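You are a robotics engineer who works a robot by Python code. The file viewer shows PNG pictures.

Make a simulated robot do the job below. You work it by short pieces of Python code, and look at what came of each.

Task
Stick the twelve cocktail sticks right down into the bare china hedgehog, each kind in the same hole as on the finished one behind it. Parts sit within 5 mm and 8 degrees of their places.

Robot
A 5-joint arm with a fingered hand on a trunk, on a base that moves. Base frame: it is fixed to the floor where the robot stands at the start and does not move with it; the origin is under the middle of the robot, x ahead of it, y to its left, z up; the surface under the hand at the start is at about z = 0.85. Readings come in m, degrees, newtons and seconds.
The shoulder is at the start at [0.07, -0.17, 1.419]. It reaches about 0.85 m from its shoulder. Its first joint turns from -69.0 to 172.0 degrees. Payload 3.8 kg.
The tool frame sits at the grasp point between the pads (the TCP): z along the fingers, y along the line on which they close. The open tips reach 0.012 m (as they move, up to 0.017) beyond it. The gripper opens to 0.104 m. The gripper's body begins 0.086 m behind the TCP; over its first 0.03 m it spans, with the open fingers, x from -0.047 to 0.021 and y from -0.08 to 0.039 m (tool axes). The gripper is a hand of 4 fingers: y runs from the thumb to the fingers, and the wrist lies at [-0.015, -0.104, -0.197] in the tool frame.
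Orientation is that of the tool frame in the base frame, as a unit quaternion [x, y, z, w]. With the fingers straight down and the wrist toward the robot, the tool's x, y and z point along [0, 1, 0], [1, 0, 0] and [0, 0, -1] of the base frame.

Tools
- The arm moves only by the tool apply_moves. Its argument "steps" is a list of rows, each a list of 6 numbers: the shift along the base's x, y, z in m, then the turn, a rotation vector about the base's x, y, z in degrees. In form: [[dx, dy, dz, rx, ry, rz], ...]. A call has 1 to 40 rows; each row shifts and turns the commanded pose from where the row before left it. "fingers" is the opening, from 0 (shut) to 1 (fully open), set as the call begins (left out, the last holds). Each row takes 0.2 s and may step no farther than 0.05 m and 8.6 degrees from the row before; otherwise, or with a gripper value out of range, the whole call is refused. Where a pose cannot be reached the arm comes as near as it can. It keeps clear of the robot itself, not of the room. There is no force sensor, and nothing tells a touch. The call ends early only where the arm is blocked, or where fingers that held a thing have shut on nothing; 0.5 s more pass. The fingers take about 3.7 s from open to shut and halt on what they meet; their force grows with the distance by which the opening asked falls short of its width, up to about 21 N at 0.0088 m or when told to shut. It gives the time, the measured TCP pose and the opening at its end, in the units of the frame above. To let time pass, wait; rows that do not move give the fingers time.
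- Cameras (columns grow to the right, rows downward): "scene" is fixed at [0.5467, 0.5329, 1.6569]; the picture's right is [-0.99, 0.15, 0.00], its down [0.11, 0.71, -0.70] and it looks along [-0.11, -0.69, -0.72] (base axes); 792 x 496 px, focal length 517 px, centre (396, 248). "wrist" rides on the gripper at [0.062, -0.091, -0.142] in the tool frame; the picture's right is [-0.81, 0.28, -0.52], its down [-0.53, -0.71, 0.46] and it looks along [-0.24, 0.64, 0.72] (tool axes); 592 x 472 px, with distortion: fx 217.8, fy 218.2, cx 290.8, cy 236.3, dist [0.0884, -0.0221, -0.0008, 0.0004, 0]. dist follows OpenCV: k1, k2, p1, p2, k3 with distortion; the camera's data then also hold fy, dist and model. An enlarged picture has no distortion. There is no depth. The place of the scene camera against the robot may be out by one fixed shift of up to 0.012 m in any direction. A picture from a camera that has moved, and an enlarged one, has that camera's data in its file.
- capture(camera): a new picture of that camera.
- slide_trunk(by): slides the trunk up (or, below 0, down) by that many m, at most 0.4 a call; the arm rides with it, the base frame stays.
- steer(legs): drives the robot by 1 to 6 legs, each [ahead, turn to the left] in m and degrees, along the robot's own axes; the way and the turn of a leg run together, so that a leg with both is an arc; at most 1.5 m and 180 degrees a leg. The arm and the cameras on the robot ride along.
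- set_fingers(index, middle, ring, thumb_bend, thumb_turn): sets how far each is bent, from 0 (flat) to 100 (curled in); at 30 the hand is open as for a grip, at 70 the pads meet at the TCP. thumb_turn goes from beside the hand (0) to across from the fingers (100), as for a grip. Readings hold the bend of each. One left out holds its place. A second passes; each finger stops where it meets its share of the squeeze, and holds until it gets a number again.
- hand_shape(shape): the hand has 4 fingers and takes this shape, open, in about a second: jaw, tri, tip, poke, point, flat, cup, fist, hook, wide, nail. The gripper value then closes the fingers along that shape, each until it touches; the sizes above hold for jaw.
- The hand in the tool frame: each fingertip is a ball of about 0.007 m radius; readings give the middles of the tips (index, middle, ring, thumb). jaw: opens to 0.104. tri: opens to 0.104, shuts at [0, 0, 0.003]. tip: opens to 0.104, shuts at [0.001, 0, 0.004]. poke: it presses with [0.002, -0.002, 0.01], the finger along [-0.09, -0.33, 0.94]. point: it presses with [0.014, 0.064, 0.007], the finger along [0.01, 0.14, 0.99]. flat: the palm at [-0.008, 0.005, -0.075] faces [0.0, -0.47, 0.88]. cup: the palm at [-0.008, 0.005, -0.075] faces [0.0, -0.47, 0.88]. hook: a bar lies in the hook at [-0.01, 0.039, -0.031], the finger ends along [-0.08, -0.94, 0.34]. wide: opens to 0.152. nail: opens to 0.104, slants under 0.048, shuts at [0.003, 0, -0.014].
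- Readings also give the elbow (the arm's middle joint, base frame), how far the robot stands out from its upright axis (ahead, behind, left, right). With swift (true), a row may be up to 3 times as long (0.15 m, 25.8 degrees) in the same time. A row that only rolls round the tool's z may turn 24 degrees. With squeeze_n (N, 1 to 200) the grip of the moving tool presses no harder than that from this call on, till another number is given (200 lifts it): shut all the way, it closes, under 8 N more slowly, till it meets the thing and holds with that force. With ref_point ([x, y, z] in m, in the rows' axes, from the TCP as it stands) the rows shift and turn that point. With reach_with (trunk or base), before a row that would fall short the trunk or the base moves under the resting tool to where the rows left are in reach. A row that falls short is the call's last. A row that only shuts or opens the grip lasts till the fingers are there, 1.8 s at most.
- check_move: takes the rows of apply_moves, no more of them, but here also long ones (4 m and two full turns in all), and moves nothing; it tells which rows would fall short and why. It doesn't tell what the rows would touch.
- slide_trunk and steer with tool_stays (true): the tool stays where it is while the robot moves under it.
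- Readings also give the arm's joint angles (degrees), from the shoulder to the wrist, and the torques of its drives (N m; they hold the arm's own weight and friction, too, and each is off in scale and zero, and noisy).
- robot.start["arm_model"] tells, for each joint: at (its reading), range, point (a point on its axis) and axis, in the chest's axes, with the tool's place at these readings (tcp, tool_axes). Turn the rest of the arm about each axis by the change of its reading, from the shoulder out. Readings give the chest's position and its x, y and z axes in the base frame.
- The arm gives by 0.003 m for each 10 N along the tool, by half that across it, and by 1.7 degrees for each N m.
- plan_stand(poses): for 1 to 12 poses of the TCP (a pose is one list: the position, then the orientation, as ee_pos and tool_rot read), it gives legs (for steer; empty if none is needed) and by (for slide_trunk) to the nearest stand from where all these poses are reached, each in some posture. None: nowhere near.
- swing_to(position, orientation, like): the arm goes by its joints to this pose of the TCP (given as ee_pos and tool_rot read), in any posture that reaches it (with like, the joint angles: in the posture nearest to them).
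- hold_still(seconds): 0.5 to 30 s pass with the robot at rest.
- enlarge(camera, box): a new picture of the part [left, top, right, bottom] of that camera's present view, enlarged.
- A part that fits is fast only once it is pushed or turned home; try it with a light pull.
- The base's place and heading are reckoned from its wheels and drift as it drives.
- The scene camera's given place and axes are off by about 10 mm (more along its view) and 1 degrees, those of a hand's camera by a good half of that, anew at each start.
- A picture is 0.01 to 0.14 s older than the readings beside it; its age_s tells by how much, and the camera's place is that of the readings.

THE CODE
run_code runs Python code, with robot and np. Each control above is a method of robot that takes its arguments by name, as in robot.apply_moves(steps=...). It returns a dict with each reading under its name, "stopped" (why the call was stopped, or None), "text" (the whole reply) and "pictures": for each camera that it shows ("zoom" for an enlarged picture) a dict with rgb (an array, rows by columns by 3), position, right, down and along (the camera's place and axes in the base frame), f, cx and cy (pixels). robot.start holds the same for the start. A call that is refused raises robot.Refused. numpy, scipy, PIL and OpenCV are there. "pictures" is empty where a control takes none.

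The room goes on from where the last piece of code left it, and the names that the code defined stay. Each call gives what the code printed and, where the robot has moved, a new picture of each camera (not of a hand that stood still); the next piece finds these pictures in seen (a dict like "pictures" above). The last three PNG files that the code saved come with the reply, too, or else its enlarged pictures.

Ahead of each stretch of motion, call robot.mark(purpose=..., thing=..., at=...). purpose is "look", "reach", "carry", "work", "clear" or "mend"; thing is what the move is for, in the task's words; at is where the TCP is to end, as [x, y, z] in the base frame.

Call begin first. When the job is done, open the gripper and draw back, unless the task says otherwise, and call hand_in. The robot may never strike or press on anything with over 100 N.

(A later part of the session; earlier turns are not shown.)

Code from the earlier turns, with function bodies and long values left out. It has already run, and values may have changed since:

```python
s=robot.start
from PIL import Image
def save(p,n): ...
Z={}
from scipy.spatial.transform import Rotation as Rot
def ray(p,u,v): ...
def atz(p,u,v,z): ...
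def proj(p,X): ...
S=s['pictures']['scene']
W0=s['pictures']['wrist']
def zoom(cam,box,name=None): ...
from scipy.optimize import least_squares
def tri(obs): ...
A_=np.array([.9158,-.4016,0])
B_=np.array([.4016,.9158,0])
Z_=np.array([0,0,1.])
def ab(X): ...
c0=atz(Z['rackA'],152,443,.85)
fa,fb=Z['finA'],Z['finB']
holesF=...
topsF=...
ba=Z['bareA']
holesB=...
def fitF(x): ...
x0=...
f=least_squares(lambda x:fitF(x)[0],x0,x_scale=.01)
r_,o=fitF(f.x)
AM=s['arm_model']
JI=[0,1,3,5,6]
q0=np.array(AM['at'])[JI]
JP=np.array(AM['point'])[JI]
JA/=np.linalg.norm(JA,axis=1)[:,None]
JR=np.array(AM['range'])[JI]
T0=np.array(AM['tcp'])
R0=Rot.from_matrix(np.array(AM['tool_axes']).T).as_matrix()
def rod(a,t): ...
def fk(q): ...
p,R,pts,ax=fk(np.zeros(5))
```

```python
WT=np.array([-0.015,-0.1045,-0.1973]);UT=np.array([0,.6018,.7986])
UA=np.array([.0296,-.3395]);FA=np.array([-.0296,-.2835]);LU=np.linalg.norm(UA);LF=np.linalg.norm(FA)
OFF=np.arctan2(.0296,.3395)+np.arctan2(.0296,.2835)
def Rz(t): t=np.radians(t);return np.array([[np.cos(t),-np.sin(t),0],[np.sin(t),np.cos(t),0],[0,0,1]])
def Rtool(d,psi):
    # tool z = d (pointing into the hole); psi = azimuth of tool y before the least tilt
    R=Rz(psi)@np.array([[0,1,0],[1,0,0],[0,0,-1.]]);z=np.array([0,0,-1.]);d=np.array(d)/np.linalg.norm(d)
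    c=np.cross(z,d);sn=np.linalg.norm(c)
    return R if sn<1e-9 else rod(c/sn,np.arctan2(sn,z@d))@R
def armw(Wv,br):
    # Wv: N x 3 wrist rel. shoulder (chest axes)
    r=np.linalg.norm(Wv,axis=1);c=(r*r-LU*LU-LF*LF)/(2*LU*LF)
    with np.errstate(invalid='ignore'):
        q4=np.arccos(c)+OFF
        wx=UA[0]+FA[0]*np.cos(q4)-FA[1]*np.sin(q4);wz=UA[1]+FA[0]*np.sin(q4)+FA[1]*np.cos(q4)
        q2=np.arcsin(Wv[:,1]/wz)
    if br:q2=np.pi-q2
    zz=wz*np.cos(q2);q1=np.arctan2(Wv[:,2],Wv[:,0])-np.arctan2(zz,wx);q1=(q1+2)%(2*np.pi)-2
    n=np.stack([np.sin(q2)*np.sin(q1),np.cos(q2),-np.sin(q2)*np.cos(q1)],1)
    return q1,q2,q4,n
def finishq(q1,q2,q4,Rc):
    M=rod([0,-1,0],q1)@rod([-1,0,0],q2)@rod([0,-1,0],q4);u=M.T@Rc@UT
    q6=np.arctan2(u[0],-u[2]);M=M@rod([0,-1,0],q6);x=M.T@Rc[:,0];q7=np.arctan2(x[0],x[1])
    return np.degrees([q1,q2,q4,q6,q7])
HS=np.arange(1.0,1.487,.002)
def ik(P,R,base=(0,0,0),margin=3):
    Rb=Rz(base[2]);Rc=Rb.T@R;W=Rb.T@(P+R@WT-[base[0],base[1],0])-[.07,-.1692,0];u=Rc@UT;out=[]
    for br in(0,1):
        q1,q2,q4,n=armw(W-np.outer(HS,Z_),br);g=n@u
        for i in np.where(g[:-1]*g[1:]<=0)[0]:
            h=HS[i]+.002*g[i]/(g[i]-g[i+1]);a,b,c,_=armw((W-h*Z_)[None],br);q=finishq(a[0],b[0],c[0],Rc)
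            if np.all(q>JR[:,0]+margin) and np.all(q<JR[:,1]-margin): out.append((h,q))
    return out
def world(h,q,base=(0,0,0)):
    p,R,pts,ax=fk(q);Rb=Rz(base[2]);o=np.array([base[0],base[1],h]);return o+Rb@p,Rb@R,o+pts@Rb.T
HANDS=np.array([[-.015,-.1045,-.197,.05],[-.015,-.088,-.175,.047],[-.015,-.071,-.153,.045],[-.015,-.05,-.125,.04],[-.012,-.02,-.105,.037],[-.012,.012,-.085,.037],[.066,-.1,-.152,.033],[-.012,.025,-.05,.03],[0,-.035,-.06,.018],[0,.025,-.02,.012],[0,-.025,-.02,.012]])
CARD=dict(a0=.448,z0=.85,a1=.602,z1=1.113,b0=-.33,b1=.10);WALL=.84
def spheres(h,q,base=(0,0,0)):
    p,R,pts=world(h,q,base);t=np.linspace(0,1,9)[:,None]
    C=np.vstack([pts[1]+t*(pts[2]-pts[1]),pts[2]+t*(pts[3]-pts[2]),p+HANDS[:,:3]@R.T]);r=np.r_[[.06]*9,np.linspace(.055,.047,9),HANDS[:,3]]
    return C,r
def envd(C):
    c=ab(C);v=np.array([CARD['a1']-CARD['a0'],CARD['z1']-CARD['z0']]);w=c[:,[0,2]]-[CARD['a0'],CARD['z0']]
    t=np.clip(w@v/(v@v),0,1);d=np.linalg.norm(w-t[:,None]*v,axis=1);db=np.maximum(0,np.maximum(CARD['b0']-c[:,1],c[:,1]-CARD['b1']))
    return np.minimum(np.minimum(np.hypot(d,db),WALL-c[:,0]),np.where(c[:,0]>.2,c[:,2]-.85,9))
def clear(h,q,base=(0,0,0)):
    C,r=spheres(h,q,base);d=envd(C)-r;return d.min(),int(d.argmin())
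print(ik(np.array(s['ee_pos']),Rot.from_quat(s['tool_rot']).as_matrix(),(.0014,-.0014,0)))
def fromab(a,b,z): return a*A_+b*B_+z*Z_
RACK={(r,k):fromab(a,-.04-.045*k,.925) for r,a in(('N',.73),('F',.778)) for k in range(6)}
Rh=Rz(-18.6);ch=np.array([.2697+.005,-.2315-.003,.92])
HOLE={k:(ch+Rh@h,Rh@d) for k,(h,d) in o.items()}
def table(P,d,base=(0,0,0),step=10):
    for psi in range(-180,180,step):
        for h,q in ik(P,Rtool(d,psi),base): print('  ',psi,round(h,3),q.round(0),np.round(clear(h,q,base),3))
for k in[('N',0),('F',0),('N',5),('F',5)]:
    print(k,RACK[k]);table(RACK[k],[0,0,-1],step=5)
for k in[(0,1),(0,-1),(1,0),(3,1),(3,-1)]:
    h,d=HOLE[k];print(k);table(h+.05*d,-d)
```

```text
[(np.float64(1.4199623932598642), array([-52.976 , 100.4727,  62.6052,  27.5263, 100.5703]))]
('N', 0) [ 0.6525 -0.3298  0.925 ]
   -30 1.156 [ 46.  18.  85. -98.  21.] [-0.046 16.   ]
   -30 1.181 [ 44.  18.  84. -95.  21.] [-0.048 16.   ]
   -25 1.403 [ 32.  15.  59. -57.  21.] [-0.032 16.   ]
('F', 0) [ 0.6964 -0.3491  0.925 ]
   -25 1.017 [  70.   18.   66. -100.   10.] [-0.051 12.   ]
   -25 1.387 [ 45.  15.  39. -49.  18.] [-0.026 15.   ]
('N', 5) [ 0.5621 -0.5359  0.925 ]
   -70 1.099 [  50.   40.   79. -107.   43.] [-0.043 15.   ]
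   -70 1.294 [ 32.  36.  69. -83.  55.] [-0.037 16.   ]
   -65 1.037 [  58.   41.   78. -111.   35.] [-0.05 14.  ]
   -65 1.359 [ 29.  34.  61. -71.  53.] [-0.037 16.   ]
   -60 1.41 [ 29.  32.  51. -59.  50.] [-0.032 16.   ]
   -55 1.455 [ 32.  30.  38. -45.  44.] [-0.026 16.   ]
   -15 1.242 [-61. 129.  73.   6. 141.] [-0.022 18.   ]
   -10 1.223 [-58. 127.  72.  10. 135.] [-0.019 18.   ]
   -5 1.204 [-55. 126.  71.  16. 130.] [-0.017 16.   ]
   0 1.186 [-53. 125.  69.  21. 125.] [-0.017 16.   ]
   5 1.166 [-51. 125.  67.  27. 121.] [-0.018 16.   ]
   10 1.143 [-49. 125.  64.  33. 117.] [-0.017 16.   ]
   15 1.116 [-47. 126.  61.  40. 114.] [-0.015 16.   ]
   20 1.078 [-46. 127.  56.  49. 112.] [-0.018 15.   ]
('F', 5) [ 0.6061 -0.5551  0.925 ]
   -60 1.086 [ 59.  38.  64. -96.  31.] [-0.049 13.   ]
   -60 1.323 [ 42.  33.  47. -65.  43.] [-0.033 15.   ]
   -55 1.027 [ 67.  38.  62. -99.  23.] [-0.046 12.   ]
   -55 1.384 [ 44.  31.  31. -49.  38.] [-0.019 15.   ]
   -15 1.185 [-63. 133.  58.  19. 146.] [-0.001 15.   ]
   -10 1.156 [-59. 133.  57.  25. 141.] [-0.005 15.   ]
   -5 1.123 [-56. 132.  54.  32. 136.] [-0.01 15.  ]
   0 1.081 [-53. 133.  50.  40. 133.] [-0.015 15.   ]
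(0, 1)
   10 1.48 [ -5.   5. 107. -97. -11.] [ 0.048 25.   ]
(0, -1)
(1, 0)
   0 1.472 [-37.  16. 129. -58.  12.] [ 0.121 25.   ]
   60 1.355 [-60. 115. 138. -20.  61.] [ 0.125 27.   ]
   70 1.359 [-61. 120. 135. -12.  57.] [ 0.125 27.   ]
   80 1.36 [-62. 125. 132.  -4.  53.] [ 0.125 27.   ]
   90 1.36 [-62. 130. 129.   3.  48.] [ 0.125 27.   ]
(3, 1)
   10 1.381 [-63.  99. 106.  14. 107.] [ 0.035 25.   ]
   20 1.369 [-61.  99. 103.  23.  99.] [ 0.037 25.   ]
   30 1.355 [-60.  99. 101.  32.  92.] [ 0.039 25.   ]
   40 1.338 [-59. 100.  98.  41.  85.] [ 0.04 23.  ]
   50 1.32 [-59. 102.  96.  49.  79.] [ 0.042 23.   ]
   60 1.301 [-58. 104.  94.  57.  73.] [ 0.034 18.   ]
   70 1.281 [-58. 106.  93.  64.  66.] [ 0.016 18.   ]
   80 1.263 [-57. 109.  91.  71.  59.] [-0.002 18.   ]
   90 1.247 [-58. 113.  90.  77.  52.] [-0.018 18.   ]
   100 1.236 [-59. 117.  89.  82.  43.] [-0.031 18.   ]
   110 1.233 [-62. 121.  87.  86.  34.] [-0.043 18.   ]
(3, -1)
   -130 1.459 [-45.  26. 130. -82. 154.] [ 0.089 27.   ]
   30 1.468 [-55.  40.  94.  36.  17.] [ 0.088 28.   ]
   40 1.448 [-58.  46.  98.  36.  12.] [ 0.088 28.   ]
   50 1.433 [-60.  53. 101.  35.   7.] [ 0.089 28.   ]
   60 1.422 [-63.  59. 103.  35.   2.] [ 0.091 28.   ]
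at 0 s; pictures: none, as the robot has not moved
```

```python
import time
def rodv(ax,t):
    c,sn=np.cos(t),np.sin(t);M=np.zeros(t.shape+(3,3))
    if ax=='-y': M[...,0,0]=c;M[...,0,2]=-sn;M[...,2,0]=sn;M[...,2,2]=c;M[...,1,1]=1
    else: M[...,1,1]=c;M[...,1,2]=sn;M[...,2,1]=-sn;M[...,2,2]=c;M[...,0,0]=1
    return M
HSv=np.arange(1.10,1.4801,.01)
def ikv(Ps,Rs,base,margin=3,HSv=HSv):
    # many poses; returns index, h, q, clearance, nearest sphere
    Rb=Rz(base[2]);ob=np.array([base[0],base[1],0]);Rc=Rb.T@Rs;W=(Ps+Rs@WT-ob)@Rb-[.07,-.1692,0];u=Rc@UT
    N=len(Ps);H=len(HSv);I=[];Hh=[];Q=[];E=[]
    for br in(0,1):
        q1,q2,q4,n=armw((W[:,None,:]-HSv[None,:,None]*Z_).reshape(-1,3),br);g=np.einsum('nhk,nk->nh',n.reshape(N,H,3),u)
        i,k=np.where(g[:,:-1]*g[:,1:]<=0);h=HSv[k]+(HSv[1]-HSv[0])*g[i,k]/(g[i,k]-g[i,k+1])
        q1,q2,q4,n=armw(W[i]-h[:,None]*Z_,br);M0=rodv('-y',q1)@rodv('-x',q2);M=M0@rodv('-y',q4)
        uu=np.einsum('nji,nj->ni',M,u[i]);q6=np.arctan2(uu[:,0],-uu[:,2]);M=M@rodv('-y',q6);x=np.einsum('nji,nj->ni',M,Rc[i][:,:,0]);q7=np.arctan2(x[:,0],x[:,1])
        q=np.degrees(np.stack([q1,q2,q4,q6,q7],1));ok=np.all((q>JR[:,0]+margin)&(q<JR[:,1]-margin),1)
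        I.append(i[ok]);Hh.append(h[ok]);Q.append(q[ok]);E.append((M0@[UA[0],0,UA[1]])[ok])
    I=np.concatenate(I);Hh=np.concatenate(Hh);Q=np.concatenate(Q);E=np.concatenate(E)
    if len(I)==0: return I,Hh,Q,np.zeros(0),np.zeros(0)
    sh=ob+Rb@[.07,-.1692,0]+Hh[:,None]*Z_;el=sh+E@Rb.T;wr=Ps[I]+Rs[I]@WT;t=np.linspace(0,1,9)[None,:,None]
    C=np.concatenate([sh[:,None]+t*(el-sh)[:,None],el[:,None]+t*(wr-el)[:,None],Ps[I][:,None]+np.einsum('nij,kj->nki',Rs[I],HANDS[:,:3])],1)
    r=np.r_[[.06]*9,np.linspace(.055,.047,9),HANDS[:,3]];d=envd(C.reshape(-1,3)).reshape(len(I),-1)-r
    return I,Hh,Q,d.min(1),d.argmin(1)
PS=np.arange(-180,180,5)
TG=[(('rack',)+k,RACK[k],np.array([0,0,-1.])) for k in RACK]+[(('hole',)+k,h+.05*d,-d) for k,(h,d) in HOLE.items()]
Ps=np.array([P for _,P,d in TG for psi in PS]);Rs=np.array([Rtool(d,psi) for _,P,d in TG for psi in PS]);TI=np.repeat(np.arange(24),len(PS))
def score(base):
    I,H,Q,C,_=ikv(Ps,Rs,base);best=np.full(24,-1.);np.maximum.at(best,TI[I],C);return best
t0=time.time();RES=[]
for th in range(0,121,10):
    for a in(0,-.04,-.08):
        for b in np.arange(-.6,.31,.05):
            xy=fromab(a,b,0);RES.append((th,a,b,score((xy[0],xy[1],th))))
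print(time.time()-t0)
RES.sort(key=lambda r:-(np.sum(r[3]>.01)+r[3].min()))
for r in RES[:15]:print(r[0],r[1],round(r[2],2),(r[3]*1000).round().astype(int))
print('rack');RES.sort(key=lambda r:-r[3][:12].min())
for r in RES[:6]:print(r[0],r[1],round(r[2],2),(r[3]*1000).round().astype(int))
print('holes');RES.sort(key=lambda r:-(np.sum(r[3][12:]>.01)+r[3][12:].min()))
for r in RES[:10]:print(r[0],r[1],round(r[2],2),(r[3]*1000).round().astype(int))
for z in(.15,.2,.25):print(z,[atz(Z['base'],u,v,z)[:2] for u,v in[(179,210),(337,191),(118,295),(103,370),(140,495),(582,448),(591,465)]])
```

```text
16.475279331207275
60 0 -0.35 [ 28  30  21  30  35  43  10  11  11   9  10  11  39 106  91 -14 125 107  48 124 109  35 106 100]
40 0 -0.25 [   25    31    35    36    37    38     9    11    11    11    11    12    58   104    88    52   125 -1000    48   124   112    42   105    95]
60 0 -0.4 [ 19  27  32  12  38  44   9   9  11   9   9  10  58 109  90  52 125 107  48 124 111  42 107 101]
50 0 -0.3 [   30    36    37    38     4    44    10    11    11    11    11     9    57   109 -1000    52   125   107    48   124   111    42   106   100]
40 0 -0.2 [   32    36    36    36    32    11    11    11    11    11    11     8    22   105 -1000 -1000   123 -1000    48   124   112    42   105    88]
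60 0 -0.45 [  9  18  26  30  21  18 -19   9   9  11  11 -10  58 109  90  52 125 107  42 124 112  42 106 101]
30 0 -0.2 [   16    22    26    28    28    36     9     9    10    10    10    11    58 -1000 -1000    52   125 -1000    48   124   110    42   105    92]
40 0 -0.3 [   17    24    30    35    38    44     9     9    10    11    11    11    58   104 -1000    52   125 -1000    46   124 -1000    42   104   100]
50 0 -0.4 [   11    20    29    34    38    44    -3     9    10    11    11    11    58 -1000 -1000    52   125   106    43   124 -1000    42   104    98]
60 0 -0.3 [   29    12    36    34    31    32    11    -2     9    10    11    10 -1000   106    91 -1000   125   106    48 -1000   108    16   106    89]
60 0 -0.5 [ -8   8  17  25  38  38 -45 -22   9   9  11  11  58 105  90  52 125 106  48 124 112  42 105  98]
30 0 -0.15 [   22    26    28    28    25    26     9    10    10    10    10     9    48   105    89     0   122 -1000 -1000   124   110    42   105 -1000]
50 0 -0.35 [   22    29    35    37    38     6     9    10    11    11    11    -1    58   104    89    52   125 -1000   -40   124 -1000    42   105   101]
70 0 -0.45 [   11    19     6    26    30    43   -27     9   -18     9    11    11    57   107    93    52   125   109    48   124 -1000    35   108    98]
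70 0 -0.4 [  1  20  27  28  27  34   9 -48   9  10  10   9  31 108  93   0 122 107  48 121 108  -2 108  96]
rack
40 0 -0.25 [   25    31    35    36    37    38     9    11    11    11    11    12    58   104    88    52   125 -1000    48   124   112    42   105    95]
30 0 -0.15 [   22    26    28    28    25    26     9    10    10    10    10     9    48   105    89     0   122 -1000 -1000   124   110    42   105 -1000]
60 0 -0.35 [ 28  30  21  30  35  43  10  11  11   9  10  11  39 106  91 -14 125 107  48 124 109  35 106 100]
50 0 -0.2 [   38    29    17    33    28    24    11     9     9     9    11     9 -1000   106    90 -1000   125   106 -1000 -1000 -1000    42 -1000    89]
60 0 -0.4 [ 19  27  32  12  38  44   9   9  11   9   9  10  58 109  90  52 125 107  48 124 111  42 107 101]
30 0 -0.2 [   16    22    26    28    28    36     9     9    10    10    10    11    58 -1000 -1000    52   125 -1000    48   124   110    42   105    92]
holes
60 0 -0.4 [ 19  27  32  12  38  44   9   9  11   9   9  10  58 109  90  52 125 107  48 124 111  42 107 101]
50 -0.04 -0.3 [ 10  13  17  16  -6  18   7   8   9   9   6   6  53 106  92  52 125 108  48 124 111  42 108 101]
50 -0.08 -0.3 [ -7  -4  -1   0  -7  -7 -38 -29 -13  -9  -2  -3  48 107  94  52 125 109  47 124 111  42 108 101]
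30 -0.08 -0.15 [ -6  -6  -6  -6  -7  -6 -38 -18  -6  -7  -7 -10  50 107  94  52 125 111  46 124 112  42 104  98]
60 -0.04 -0.4 [  1   6  11  -1  11  27 -44 -10   7   8 -10   9  57 109  93  52 125 109  48 124 111  42 108 101]
60 0 -0.5 [ -8   8  17  25  38  38 -45 -22   9   9  11  11  58 105  90  52 125 106  48 124 112  42 105  98]
70 0 -0.5 [  1  11  17   4  30  44 -46 -50   9 -22   9  10  58 109  93  52 125 109  48 124 112  42 108 101]
60 0 -0.55 [  -42   -11     6    17    35    44 -1000   -45   -25     8    10    11    58   104    89    53   125   106    48   124   112    42   104    96]
50 -0.04 -0.4 [   -6     2     8    12    19    36 -1000   -26    -1     8     9    10    58   105    90    52   125   108    46   121   111    42   108   101]
70 0 -0.6 [-1000   -36    -9     9    27    21 -1000 -1000   -44   -36     9    10    58   106    91    52   125   108    48   124   112    42   108   100]
0.15 [array([ 0.0418, -0.2647]), array([-0.1749, -0.2602]), array([ 0.1536, -0.1615]), array([ 0.1975, -0.0716]), array([0.1942, 0.0732]), array([-0.3228,  0.1   ]), array([-0.323 ,  0.1192])]
0.2 [array([ 0.0585, -0.2382]), array([-0.1509, -0.2339]), array([ 0.1666, -0.1385]), array([ 0.2091, -0.0515]), array([0.2059, 0.0885]), array([-0.2939,  0.1144]), array([-0.2942,  0.1329])]
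0.25 [array([ 0.0753, -0.2117]), array([-0.127 , -0.2076]), array([ 0.1797, -0.1154]), array([ 0.2206, -0.0315]), array([0.2176, 0.1037]), array([-0.2651,  0.1287]), array([-0.2653,  0.1466])]
at 0 s; pictures: none, as the robot has not moved
```

```python
for n,b in dict(b1=[470,360,690,496],b2=[560,130,792,400],b3=[440,400,593,496]).items():
    p=zoom('scene',b);Z[n]=p;Image.fromarray((255*(p['rgb']/255.)**.55).astype(np.uint8)).save(n+'.png')
print(ab(atz(S,530,178,0)),ab(atz(S,690,205,0)))
```

```text
[ 0.1675 -1.5154  0.    ] [-0.603  -1.5031  0.    ]
at 0 s; pictures: b1.png, b2.png, b3.png
```

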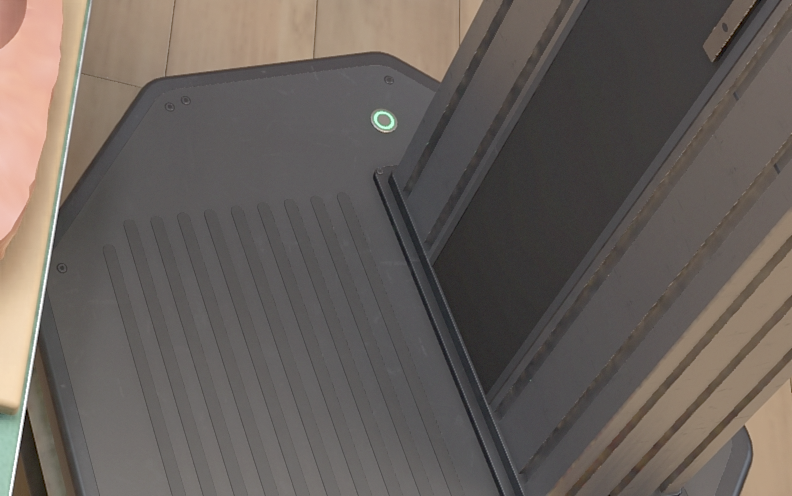

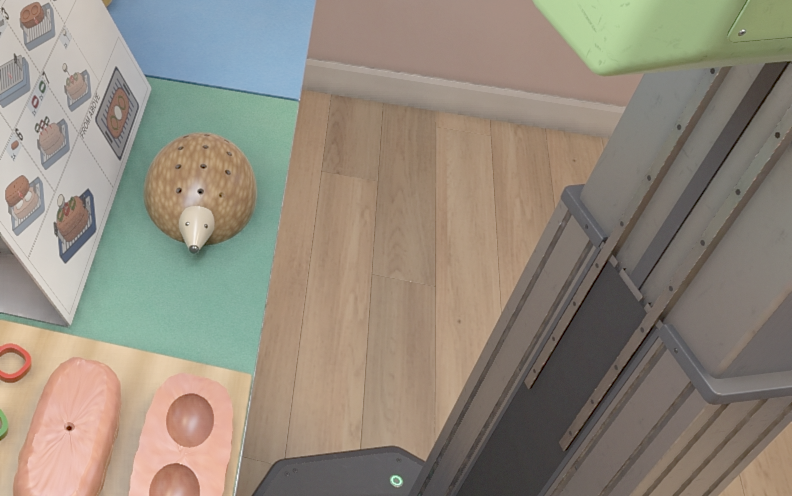

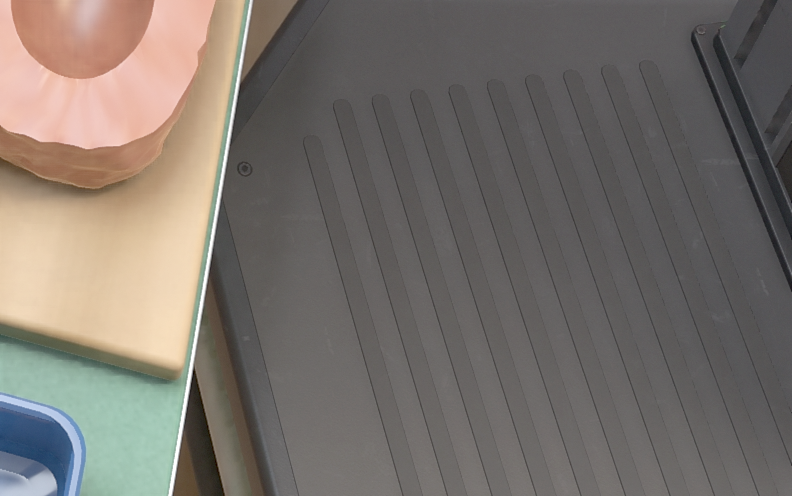

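```python
for z in(.7,.75,.8,.85,.9):print(z,atz(Z['b2'],567,192,z),atz(Z['b2'],712,385,z))
for z in(.1,.15,.2,.25):print(z,'foot',atz(Z['b1'],396,178,z)[:2],'dark strip',atz(Z['b1'],432,265,z)[:2],atz(Z['b1'],487,395,z)[:2],'corners',[atz(Z['b1'],u,v,z)[:2] for u,v in[(152,80),(382,52),(42,240),(78,495),(745,425),(752,455)]])
print([ab(atz(Z['b2'],u,v,.85)) for u,v in[(299,100),(238,490)]],[ab(atz(Z['b3'],u,v,.85)) for u,v in[(252,10),(176,490)]])
print('wall',[ab(atz(Z['rack'],u,v,.85)) for u,v in[(400,78),(105,495),(448,2)]])
print('rack holes',[ab(atz(Z['rackA'],u,v,.874)) for u,v in[(222,346),(387,376)]],ab(atz(Z['rackB'],427,209,.874)))
print('wrist: wall',ab(atz(Z['rackW'],535,458,.85)),ab(atz(Z['rackW'],270,140,.85)),'holes',[ab(atz(Z['rackW'],u,v,.874)) for u,v in[(349,336),(261,378),(283,260),(189,296)]])
```

```text
0.7 [-0.3184 -0.3279  0.7   ] [-0.3194  0.0078  0.7   ]
0.75 [-0.2732 -0.2829  0.75  ] [-0.2741  0.0352  0.75  ]
0.8 [-0.228  -0.2379  0.8   ] [-0.2289  0.0626  0.8   ]
0.85 [-0.1828 -0.1929  0.85  ] [-0.1836  0.0901  0.85  ]
0.9 [-0.1376 -0.148   0.9   ] [-0.1384  0.1175  0.9   ]
0.1 foot [-0.1612 -0.1633] dark strip [-0.16   -0.0816] [-0.1593  0.0309] corners [array([ 0.0254, -0.2912]), array([-0.1988, -0.2869]), array([ 0.1685, -0.1546]), array([0.1965, 0.0562]), array([-0.3573,  0.0855]), array([-0.3505,  0.1084])]
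0.15 foot [-0.1385 -0.141 ] dark strip [-0.1373 -0.0618] [-0.1367  0.047 ] corners [array([ 0.0421, -0.2647]), array([-0.1749, -0.2606]), array([ 0.1807, -0.1325]), array([0.2078, 0.0715]), array([-0.3283,  0.0999]), array([-0.3216,  0.1221])]
0.2 foot [-0.1157 -0.1186] dark strip [-0.1146 -0.0421] [-0.114   0.0632] corners [array([ 0.0589, -0.2383]), array([-0.1509, -0.2343]), array([ 0.1928, -0.1105]), array([0.219 , 0.0868]), array([-0.2992,  0.1143]), array([-0.2928,  0.1357])]
0.25 foot [-0.093  -0.0962] dark strip [-0.0919 -0.0224] [-0.0913  0.0793] corners [array([ 0.0756, -0.2118]), array([-0.127, -0.208]), array([ 0.205 , -0.0884]), array([0.2303, 0.1021]), array([-0.2702,  0.1286]), array([-0.264 ,  0.1493])]
[array([ 0.2417, -0.345 ,  0.85  ]), array([0.2432, 0.2487, 0.85  ])] [array([0.2449, 0.2591, 0.85  ]), array([0.2454, 0.414 , 0.85  ])]
wall [array([ 0.8321, -0.3431,  0.85  ]), array([0.8379, 0.0479, 0.85  ]), array([ 0.8345, -0.4339,  0.85  ])]
rack holes [array([ 0.7694, -0.0356,  0.874 ]), array([ 0.7196, -0.0362,  0.874 ])] [ 0.7707 -0.2541  0.874 ]
wrist: wall [ 0.869  -0.3495  0.85  ] [ 0.8663 -0.1435  0.85  ] holes [array([ 0.8051, -0.264 ,  0.874 ]), array([ 0.7554, -0.2657,  0.874 ]), array([ 0.8033, -0.2203,  0.874 ]), array([ 0.7532, -0.2221,  0.874 ])]
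at 0 s; pictures: none, as the robot has not moved
```

```python
zoom('wrist',[0,0,300,240],'wA');zoom('wrist',[0,200,340,472],'wB')
a=zoom('wrist',[280,195,360,259]);b=zoom('wrist',[230,325,310,389]);Z['wF']=a;Z['wT']=b
Image.fromarray((255*(np.hstack([a['rgb'],b['rgb']])/255.)**.7).astype(np.uint8)).save('tips.png')
```

```text
at 0 s; pictures: wA.png, wB.png, tips.png
```

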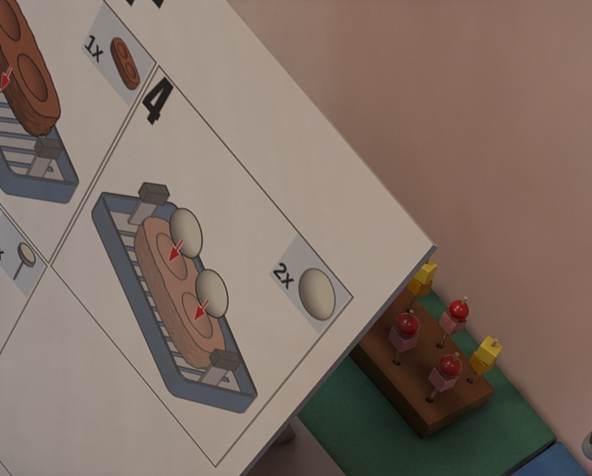

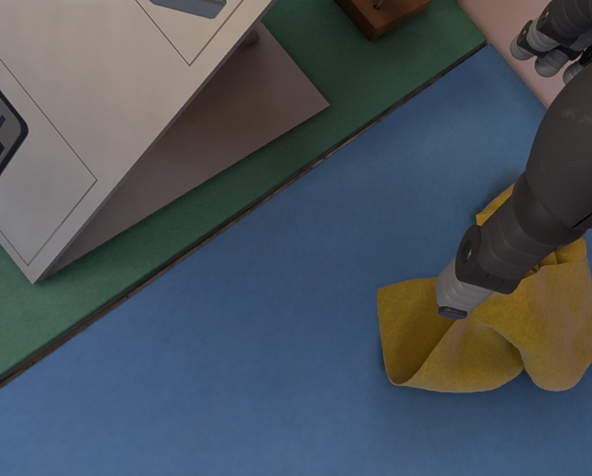

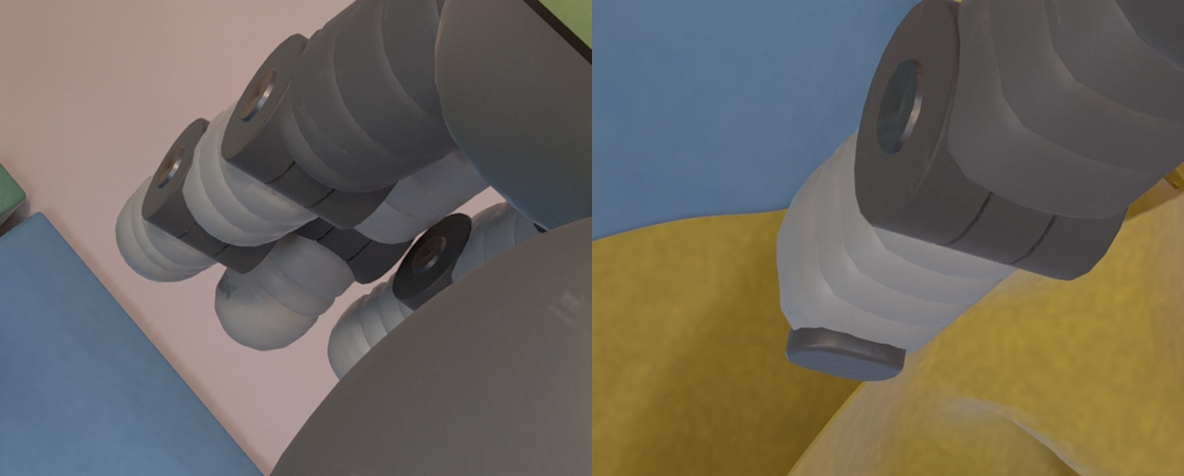

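```python
zoom('scene',[330,65,462,148],'sA');zoom('scene',[325,120,457,203],'sB');zoom('scene',[350,30,440,86],'sT')
```

```text
at 0 s; pictures: sA.png, sB.png, sT.png
```

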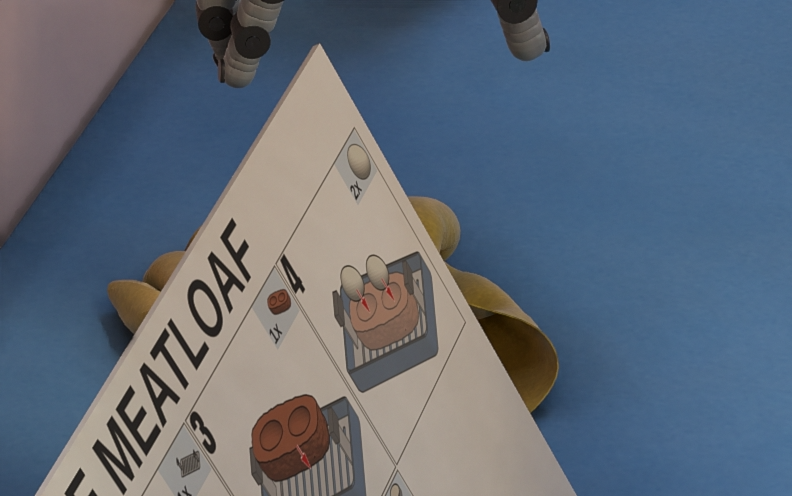

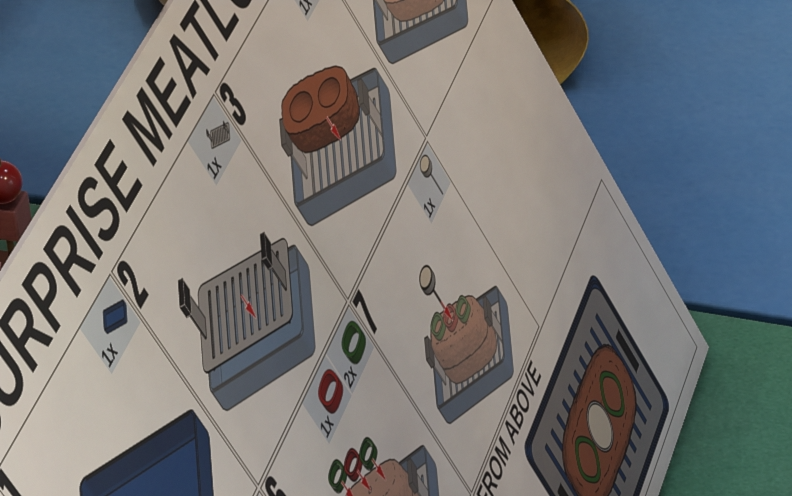

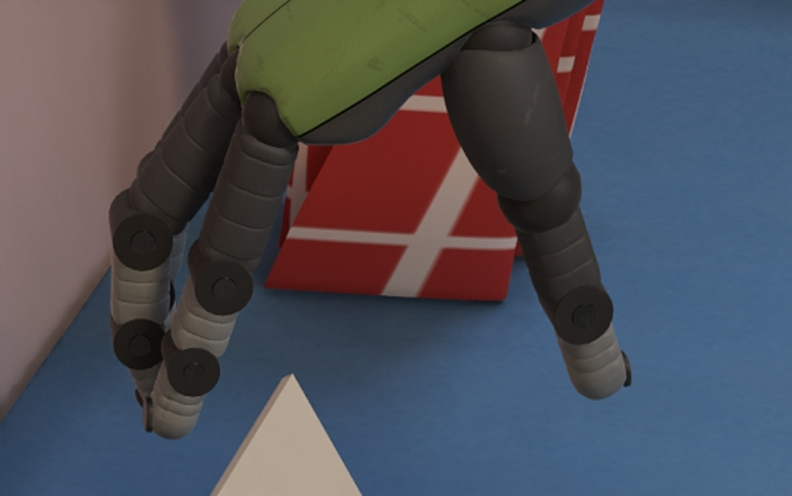

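```python
def corr(p,x):
    # x: shift (camera axes), rotation vector (camera axes)
    M=np.array([p['right'],p['down'],p['along']]).T;U,_,V=np.linalg.svd(M);M=U@V
    M2=M@Rot.from_rotvec(x[3:6]).as_matrix();q=dict(p);q['position']=p['position']+M@x[:3];q['right'],q['down'],q['along']=M2.T;return q
Rs0=Rot.from_quat(s['tool_rot']).as_matrix();tips0=np.array(s['ee_pos'])+np.array(s['fingertips'])@Rs0.T
OBS=dict(F6top=[('rackB',413,36),('rackW',406,248)],F5top=[('rackB',338,118),('rackW',340,155)],N6top=[('rackB',546,59),('rackW',321,278)],N5top=[('rackB',513,149),('rackW',222,185)],
 F6hole=[('rackB',427,209),('rackW',349,336)],F5hole=[('rackB',375,290),('rackW',283,260)],cardTR=[('sT',292,374),('rackW',271,39)],cardBR=[('sB',709,345),('wB',33,284)],
 g1=[('sA',354,127),('rackW',94,153)],g2=[('sA',465,324),('wA',216,467)],g3=[('sA',278,259),('wA',159,65)],g4=[('sA',397,464),('wA',53,266)],g5=[('sB',602,180),('wB',97,179)],g6=[('sB',697,345),('wB',28,265)])
FIX=[(tips0[0],'sT',174,415),(tips0[3],'sT',598,375),(tips0[0],'wF',160,237),(tips0[1],'wF',264,303),(tips0[3],'wT',258,283)]
isW=lambda n: abs(Z[n]['position'][1]-.5329)>1e-3
names=list(OBS)
def res0(x):
    cam=lambda n:corr(Z[n],x[6:12] if isW(n) else x[:6]);r=list(x[:3]/[.007,.007,.012])+list(x[3:6]/.012)+list(x[6:9]/.004)+list(x[9:12]/.007)
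    for i,k in enumerate(names):
        X=x[12+3*i:15+3*i]
        for n,u,v in OBS[k]: r+=list((proj(cam(n),X)[0]-[u,v])/1.)
    for X,n,u,v in FIX: r+=list((proj(cam(n),X)[0]-[u,v])/Z[n]['f']*np.linalg.norm(X-Z[n]['position'])/.001)
    g=lambda k:x[12+3*names.index(k):15+3*names.index(k)]
    r+=[(g('cardBR')[2]-.853)/.003,(g('g1')[2]-g('g3')[2])/.0005,(g('g2')[2]-g('g4')[2])/.0005,(g('F6hole')[2]-g('F5hole')[2])/.0005]
    a=atz(cam('card'),432,471,g('cardBR')[2]);
    return np.array(r)
x0=np.r_[np.zeros(12),np.concatenate([tri([(Z[n],u,v) for n,u,v in OBS[k]])[0] for k in names])]
f0=least_squares(res0,x0,x_scale=.01);xS=f0.x[:6];xW=f0.x[6:12];sd=np.sqrt(np.diag(np.linalg.inv(f0.jac.T@f0.jac)))
print(xS[:3],np.degrees(xS[3:]),xW[:3],np.degrees(xW[3:]),sd[:12],f0.fun.round(1))
for i,k in enumerate(names):print(k,f0.x[12+3*i:15+3*i],ab(f0.x[12+3*i:15+3*i]),sd[12+3*i:15+3*i])
cS=lambda n:corr(Z[n],xS);cW=lambda n:corr(Z[n],xW)
print('edge',[ab(atz(cS('b2'),u,v,.85)) for u,v in[(299,100),(238,490)]],ab(atz(cS('b3'),176,490,.85)))
print('wall',[ab(atz(cS('rack'),u,v,.85)) for u,v in[(400,78),(105,495)]],ab(atz(cW('rackW'),535,458,.85)))
print('rack holes',[ab(atz(cS('rackA'),u,v,.875)) for u,v in[(222,346),(387,376)]],ab(atz(cS('rackB'),427,209,.875)))
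print('cardTL',ab(atz(cS('rackA'),518,97,f0.x[12+3*6+2])),'BL',ab(atz(cS('card'),432,471,.852)),'hole10',atz(cS('bareA'),413.5,254,.92),ab(atz(cS('bareA'),413.5,254,.92)))
for z in(.15,.18,.2):print(z,'strip',atz(cS('b1'),432,265,z)[:2],atz(cS('b1'),487,395,z)[:2],'corners',[atz(cS('b1'),u,v,z)[:2] for u,v in[(152,80),(382,52),(42,240),(78,495),(745,425)]])
```

```text
[-0.0072  0.0019  0.0151] [ 0.7193 -1.0825 -0.6558] [ 0.0014 -0.0031 -0.0002] [-0.042   0.0405 -0.0053] [0.0053 0.0052 0.0071 0.0041 0.0042 0.0046 0.001  0.0012 0.0012 0.0049 0.0048 0.004 ] [-1.   0.3  1.3  1.  -1.6 -1.   0.4 -0.8 -0.  -0.1  0.1 -0.   0.2  0.2  0.3 -0.2  0.1  0.1  0.2 -0.1 -0.1 -0.  -0.1  0.   0.1  0.1  0.1 -0.1 -0.2
 -0.2 -0.4  0.3  0.2  0.2  0.3 -0.2 -0.5 -0.5 -0.4  0.2 -0.2  0.1 -0.   0.2  0.6  0.1  0.2 -0.2 -0.2 -0.2 -0.2  0.1  0.4  0.6  0.4 -0.1 -0.4 -0.
 -0.2  0.3 -0.5 -0.1 -0.3  0.4 -0.2  0.  -0.1  0.1  0.6  0.1  0.8 -0.5  0.2  0.5 -0.1  0.4  0.3 -1.9  0.8 -0.6 -0.2  0. ]
F6top [ 0.6321 -0.5664  0.9373] [ 0.8063 -0.2649  0.9373] [0.0015 0.0014 0.0016]
F5top [ 0.655  -0.5256  0.9371] [ 0.8109 -0.2184  0.9371] [0.0016 0.0015 0.0016]
N6top [ 0.5918 -0.5483  0.9373] [ 0.7621 -0.2645  0.9373] [0.0013 0.0013 0.0014]
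N5top [ 0.603  -0.5026  0.9369] [ 0.7541 -0.2181  0.9369] [0.0014 0.0014 0.0014]
F6hole [ 0.6358 -0.5649  0.8738] [ 0.8091 -0.262   0.8738] [0.0016 0.0016 0.0019]
F5hole [ 0.6523 -0.5239  0.8738] [ 0.8077 -0.2178  0.8738] [0.0017 0.0017 0.0019]
cardTR [ 0.4444 -0.5449  1.1156] [ 0.6258 -0.3206  1.1156] [0.0007 0.0008 0.0008]
cardBR [ 0.3055 -0.4886  0.8555] [ 0.476  -0.3248  0.8555] [0.0014 0.0015 0.0016]
g1 [ 0.4334 -0.5307  1.089 ] [ 0.61  -0.312  1.089] [0.0007 0.0008 0.0008]
g2 [ 0.3938 -0.5142  1.0131] [ 0.5672 -0.3128  1.0131] [0.0008 0.001  0.0009]
g3 [ 0.4711 -0.4397  1.0894] [ 0.608  -0.2135  1.0894] [0.0011 0.0013 0.0009]
g4 [ 0.4322 -0.4229  1.0132] [ 0.5656 -0.2137  1.0132] [0.0011 0.0014 0.001 ]
g5 [ 0.3523 -0.4973  0.9361] [ 0.5224 -0.3139  0.9361] [0.001  0.0012 0.0012]
g6 [ 0.3124 -0.4815  0.8616] [ 0.4794 -0.3155  0.8616] [0.0014 0.0015 0.0016]
edge [array([ 0.2806, -0.3597,  0.85  ]), array([0.2697, 0.2367, 0.85  ])] [0.2684 0.4011 0.85  ]
wall [array([ 0.8735, -0.3517,  0.85  ]), array([0.8679, 0.0446, 0.85  ])] [ 0.8733 -0.3481  0.85  ]
rack holes [array([ 0.8007, -0.0393,  0.875 ]), array([ 0.7506, -0.0406,  0.875 ])] [ 0.8082 -0.2604  0.875 ]
cardTL [0.6178 0.1049 1.1156] BL [0.4707 0.0961 0.852 ] hole10 [ 0.2956 -0.2542  0.92  ] [ 0.3728 -0.1141  0.92  ]
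0.15 strip [-0.1101 -0.1036] [-0.1112  0.0052] corners [array([ 0.0717, -0.3035]), array([-0.1444, -0.3036]), array([ 0.2074, -0.1682]), array([0.2306, 0.0366]), array([-0.302 ,  0.0542])]
0.18 strip [-0.0968 -0.091 ] [-0.0978  0.0156] corners [array([ 0.0814, -0.287 ]), array([-0.1305, -0.287 ]), array([ 0.2143, -0.1543]), array([0.2371, 0.0464]), array([-0.2849,  0.0636])]
0.2 strip [-0.088  -0.0827] [-0.089   0.0226] corners [array([ 0.0878, -0.2759]), array([-0.1211, -0.276 ]), array([ 0.219, -0.145]), array([0.2414, 0.0529]), array([-0.2735,  0.0698])]
at 0 s; pictures: none, as the robot has not moved
```

```python
A_=Rz(-22.65)@[1,0,0];B_=Rz(-22.65)@[0,1,0]
for i,k in enumerate(names[:8]):print(k,ab(f0.x[12+3*i:15+3*i]))
print('edge',[ab(atz(cS('b2'),u,v,.85)) for u,v in[(299,100),(238,490)]],'wall',[ab(atz(cS('rack'),u,v,.85)) for u,v in[(400,78),(105,495)]])
print('rack holes',[ab(atz(cS('rackA'),u,v,.874)) for u,v in[(222,346),(387,376)]],'cardTL',ab(atz(cS('rackA'),518,97,1.1156)))
CARD.update(a0=.471,z0=.853,a1=.622,z1=1.116,b0=-.333,b1=.094);WALL=.868
RACK={(r,k):fromab(a,-.0555-.0443*k,.924) for r,a in(('N',.752),('F',.802)) for k in range(6)}
Rh=Rz(-17.6);ch=np.array([.2956,-.2542,.92])
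def hdir(i,j): d=np.array([j*np.tan(np.radians(27.6)),np.tan(np.radians([22.4,7,-7,-22.4][i])),1]);return d/np.linalg.norm(d)
HLOC={k:h for k,(h,d) in o.items()}
HOLE={k:(ch+Rh@h,Rh@hdir(*k)) for k,h in HLOC.items()}
TG=[(('rack',)+k,RACK[k],np.array([0,0,-1.])) for k in RACK]+[(('hole',)+k,h+.055*d,-d) for k,(h,d) in HOLE.items()]
PS=np.arange(-180,180,5);TI=np.repeat(np.arange(24),len(PS))
Ps=np.array([P for _,P,d in TG for psi in PS]);Rs=np.array([Rtool(d,psi) for _,P,d in TG for psi in PS])
def Roff(be,ga): return Rot.from_euler('yx',[ga,be],degrees=True).as_matrix()
def score(base,Ro,kth=2):
    I,H,Q,C,_=ikv(Ps,Rs@Ro,base,margin=4);best=np.full(24,-1.)
    for t in range(24):
        c=np.sort(C[(TI[I]==t)&(Q[:,2]>24)])[::-1]
        if len(c)>kth:best[t]=c[kth]
    return best
print(Rtool([0,0,-1],0)@Roff(10,0)@WT,Rtool([0,0,-1],0)@Roff(0,10)@WT)
t0=time.time();RES=[]
for be,ga in[(0,0),(10,0),(0,-15),(0,15),(10,-15),(10,15)]:
  for th in range(20,81,10):
    for a in(0,):
        for b in np.arange(-.55,-.09,.03):
            xy=fromab(a,b,0);RES.append((be,ga,th,a,round(b,2),score((xy[0],xy[1],th),Roff(be,ga))))
print(time.time()-t0)
RES.sort(key=lambda r:-(np.sum(r[5]>.012)+r[5].min()))
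for r in RES[:25]:print(*r[:5],(r[5]*1000).round().astype(int).clip(-99))
```

```text
F6top [ 0.8014 -0.2793  0.9373]
F5top [ 0.8069 -0.2329  0.9371]
N6top [ 0.7573 -0.2782  0.9373]
N5top [ 0.7501 -0.2316  0.9369]
F6hole [ 0.8043 -0.2764  0.8738]
F5hole [ 0.8037 -0.2323  0.8738]
cardTR [ 0.62   -0.3317  1.1156]
cardBR [ 0.4701 -0.3333  0.8555]
edge [array([ 0.2741, -0.3647,  0.85  ]), array([0.2739, 0.2319, 0.85  ])] wall [array([ 0.8671, -0.3673,  0.85  ]), array([0.8686, 0.029 , 0.85  ])]
rack holes [array([ 0.8005, -0.0547,  0.874 ]), array([ 0.7504, -0.055 ,  0.874 ])] cardTL [0.6195 0.0939 1.1156]
[-0.0687 -0.015   0.2124] [-0.1045 -0.049   0.1917]
13.897957801818848
0 -15 40 0 -0.25 [  8  13  16  17  17   3  12  17  18  18  18  17  67 114 -99  69 130 -99 -42 128 110  58 110 -99]
10 -15 40 0 -0.28 [ 17  25  30  34  35  40 -17  11  24  31  33  33  64 -99 -99  71 126 -99  66 123 -99  58 115  98]
0 -15 50 0 -0.34 [  7  14  18  21  19  32   7  15  19  21  -7 -36  73 115 -99  69 130 -99  62 128 -99  58 110  99]
10 -15 30 0 -0.19 [ 16  23  26  29  28  29 -25  22  26  27  27  25  44 -99 -99  45 -99 -99 -99 129 106  47 115 -99]
0 -15 40 0 -0.28 [  4  10  14  17  23  35   7  14  18  18  20  32  73 -99 -99  69 130 -99 -42 128 -99  58 110  98]
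0 -15 50 0 -0.37 [  3  10  15  19  13  22 -17  10  17  20  25  29  73 114 -99  69 130 -99 -42 128 -99  58 110 100]
0 -15 50 0 -0.31 [ 11  17  20   7   8  36  13  18  21  21 -19  27  58 -99 -99  53 129 -99  64 128 108  53 109 -99]
10 -15 40 0 -0.34 [-17  14  23  30  34  45 -99 -99   4  21  29  36 -99 -99 -99  71 126  99  66 128 -99  44 116 101]
10 -15 40 0 -0.31 [ 11  20  27  32  35  42 -99 -22  16  27  32  36 -99 -99 -99  71 127 -99  66 127 -99  47 116  99]
10 -15 40 0 -0.25 [ 23  30  33  35  35  37   4  21  29  33  33  32  51 -99 -99  32 -99 -99 -99 129 -99  59 115 -99]
10 -15 50 0 -0.37 [ 11  22  29  33  37  46 -99 -49   0  23  30  36  71 -99 -99  71 127 -99  64 123 -99  59 116  94]
10 -15 50 0 -0.34 [ 18  26  32  36  37 -99 -99 -15  20  28  32  36  58 -99 -99  66 125 -99 -17 129 -99  59 116  94]
10 -15 50 0 -0.31 [ 23  30  35  37  37 -99 -47   8  26  31  33  22  31 -99 -99  25 124 -99 -99 129 -99  59  97  93]
0 -15 40 0 -0.31 [  0   5  11  15  25  46 -36  10  16  18  22  34  73 -99 -99  69 130 -99  39 127 -99  58 110 100]
0 -15 50 0 -0.4 [ -2   4  11  17  32  40 -99  -8  12  18  27  29  73 -99 -99  69 130 -99  53 127 -99  58 110 100]
0 -15 60 0 -0.43 [ -1   7  13 -13  18  47 -99  -3  13  18 -99  32  67 115 -99  69 130 -99  64 128 -99  48 105  97]
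10 -15 30 0 -0.22 [ 11  17  23  27  29  32 -39  14  24  27  27  27 -99 -99 -99  71 126 -99  66 -99 -99 -99 115 100]
10 -15 50 0 -0.4 [ -6  16  23  30  35  48 -99 -99 -19   8  26  36  64 -99 -99  71 127 -99  66 128 -99  59 116  95]
0 0 40 0 -0.31 [  4   9  14  19  25  39 -21   4  10  11  12  13  52 -99 -99  47 130 -99  38 124 -99  36 111 101]
0 0 40 0 -0.28 [  7  13  18  19  24  32  -2  10  11  11  12  13  52 -99 -99  47 130 -99 -16 128 -99  36 111  99]
0 0 50 0 -0.37 [  5  12  18  20  25  28 -45  -3  11  12  13  13  52 -99 -99  47 130 -99 -42 128 -99  36 112 104]
0 0 50 0 -0.34 [  9  15  19  23  17   5 -11   7  11  12  13 -44  44 111 -99  47 130 -99   8 128 -99  36 112 102]
0 -15 30 0 -0.22 [ -3   2   6   7  13  32   1   8  12  12  12  24  67 -99 -99  69 130 -99  39 128 113  58 110  95]
0 -15 50 0 -0.43 [ -8   0   7  15  33  54 -99 -35   7  15  28  36  67 -99 -99  69 130 -99  57 117 -99  58 110 100]
0 -15 70 0 -0.49 [-15  -1 -48 -47  20  43 -99 -99  -7 -99  15  32  58 115 -99  43 130 -99  64 128 105  21 106  94]
at 0 s; pictures: none, as the robot has not moved
```

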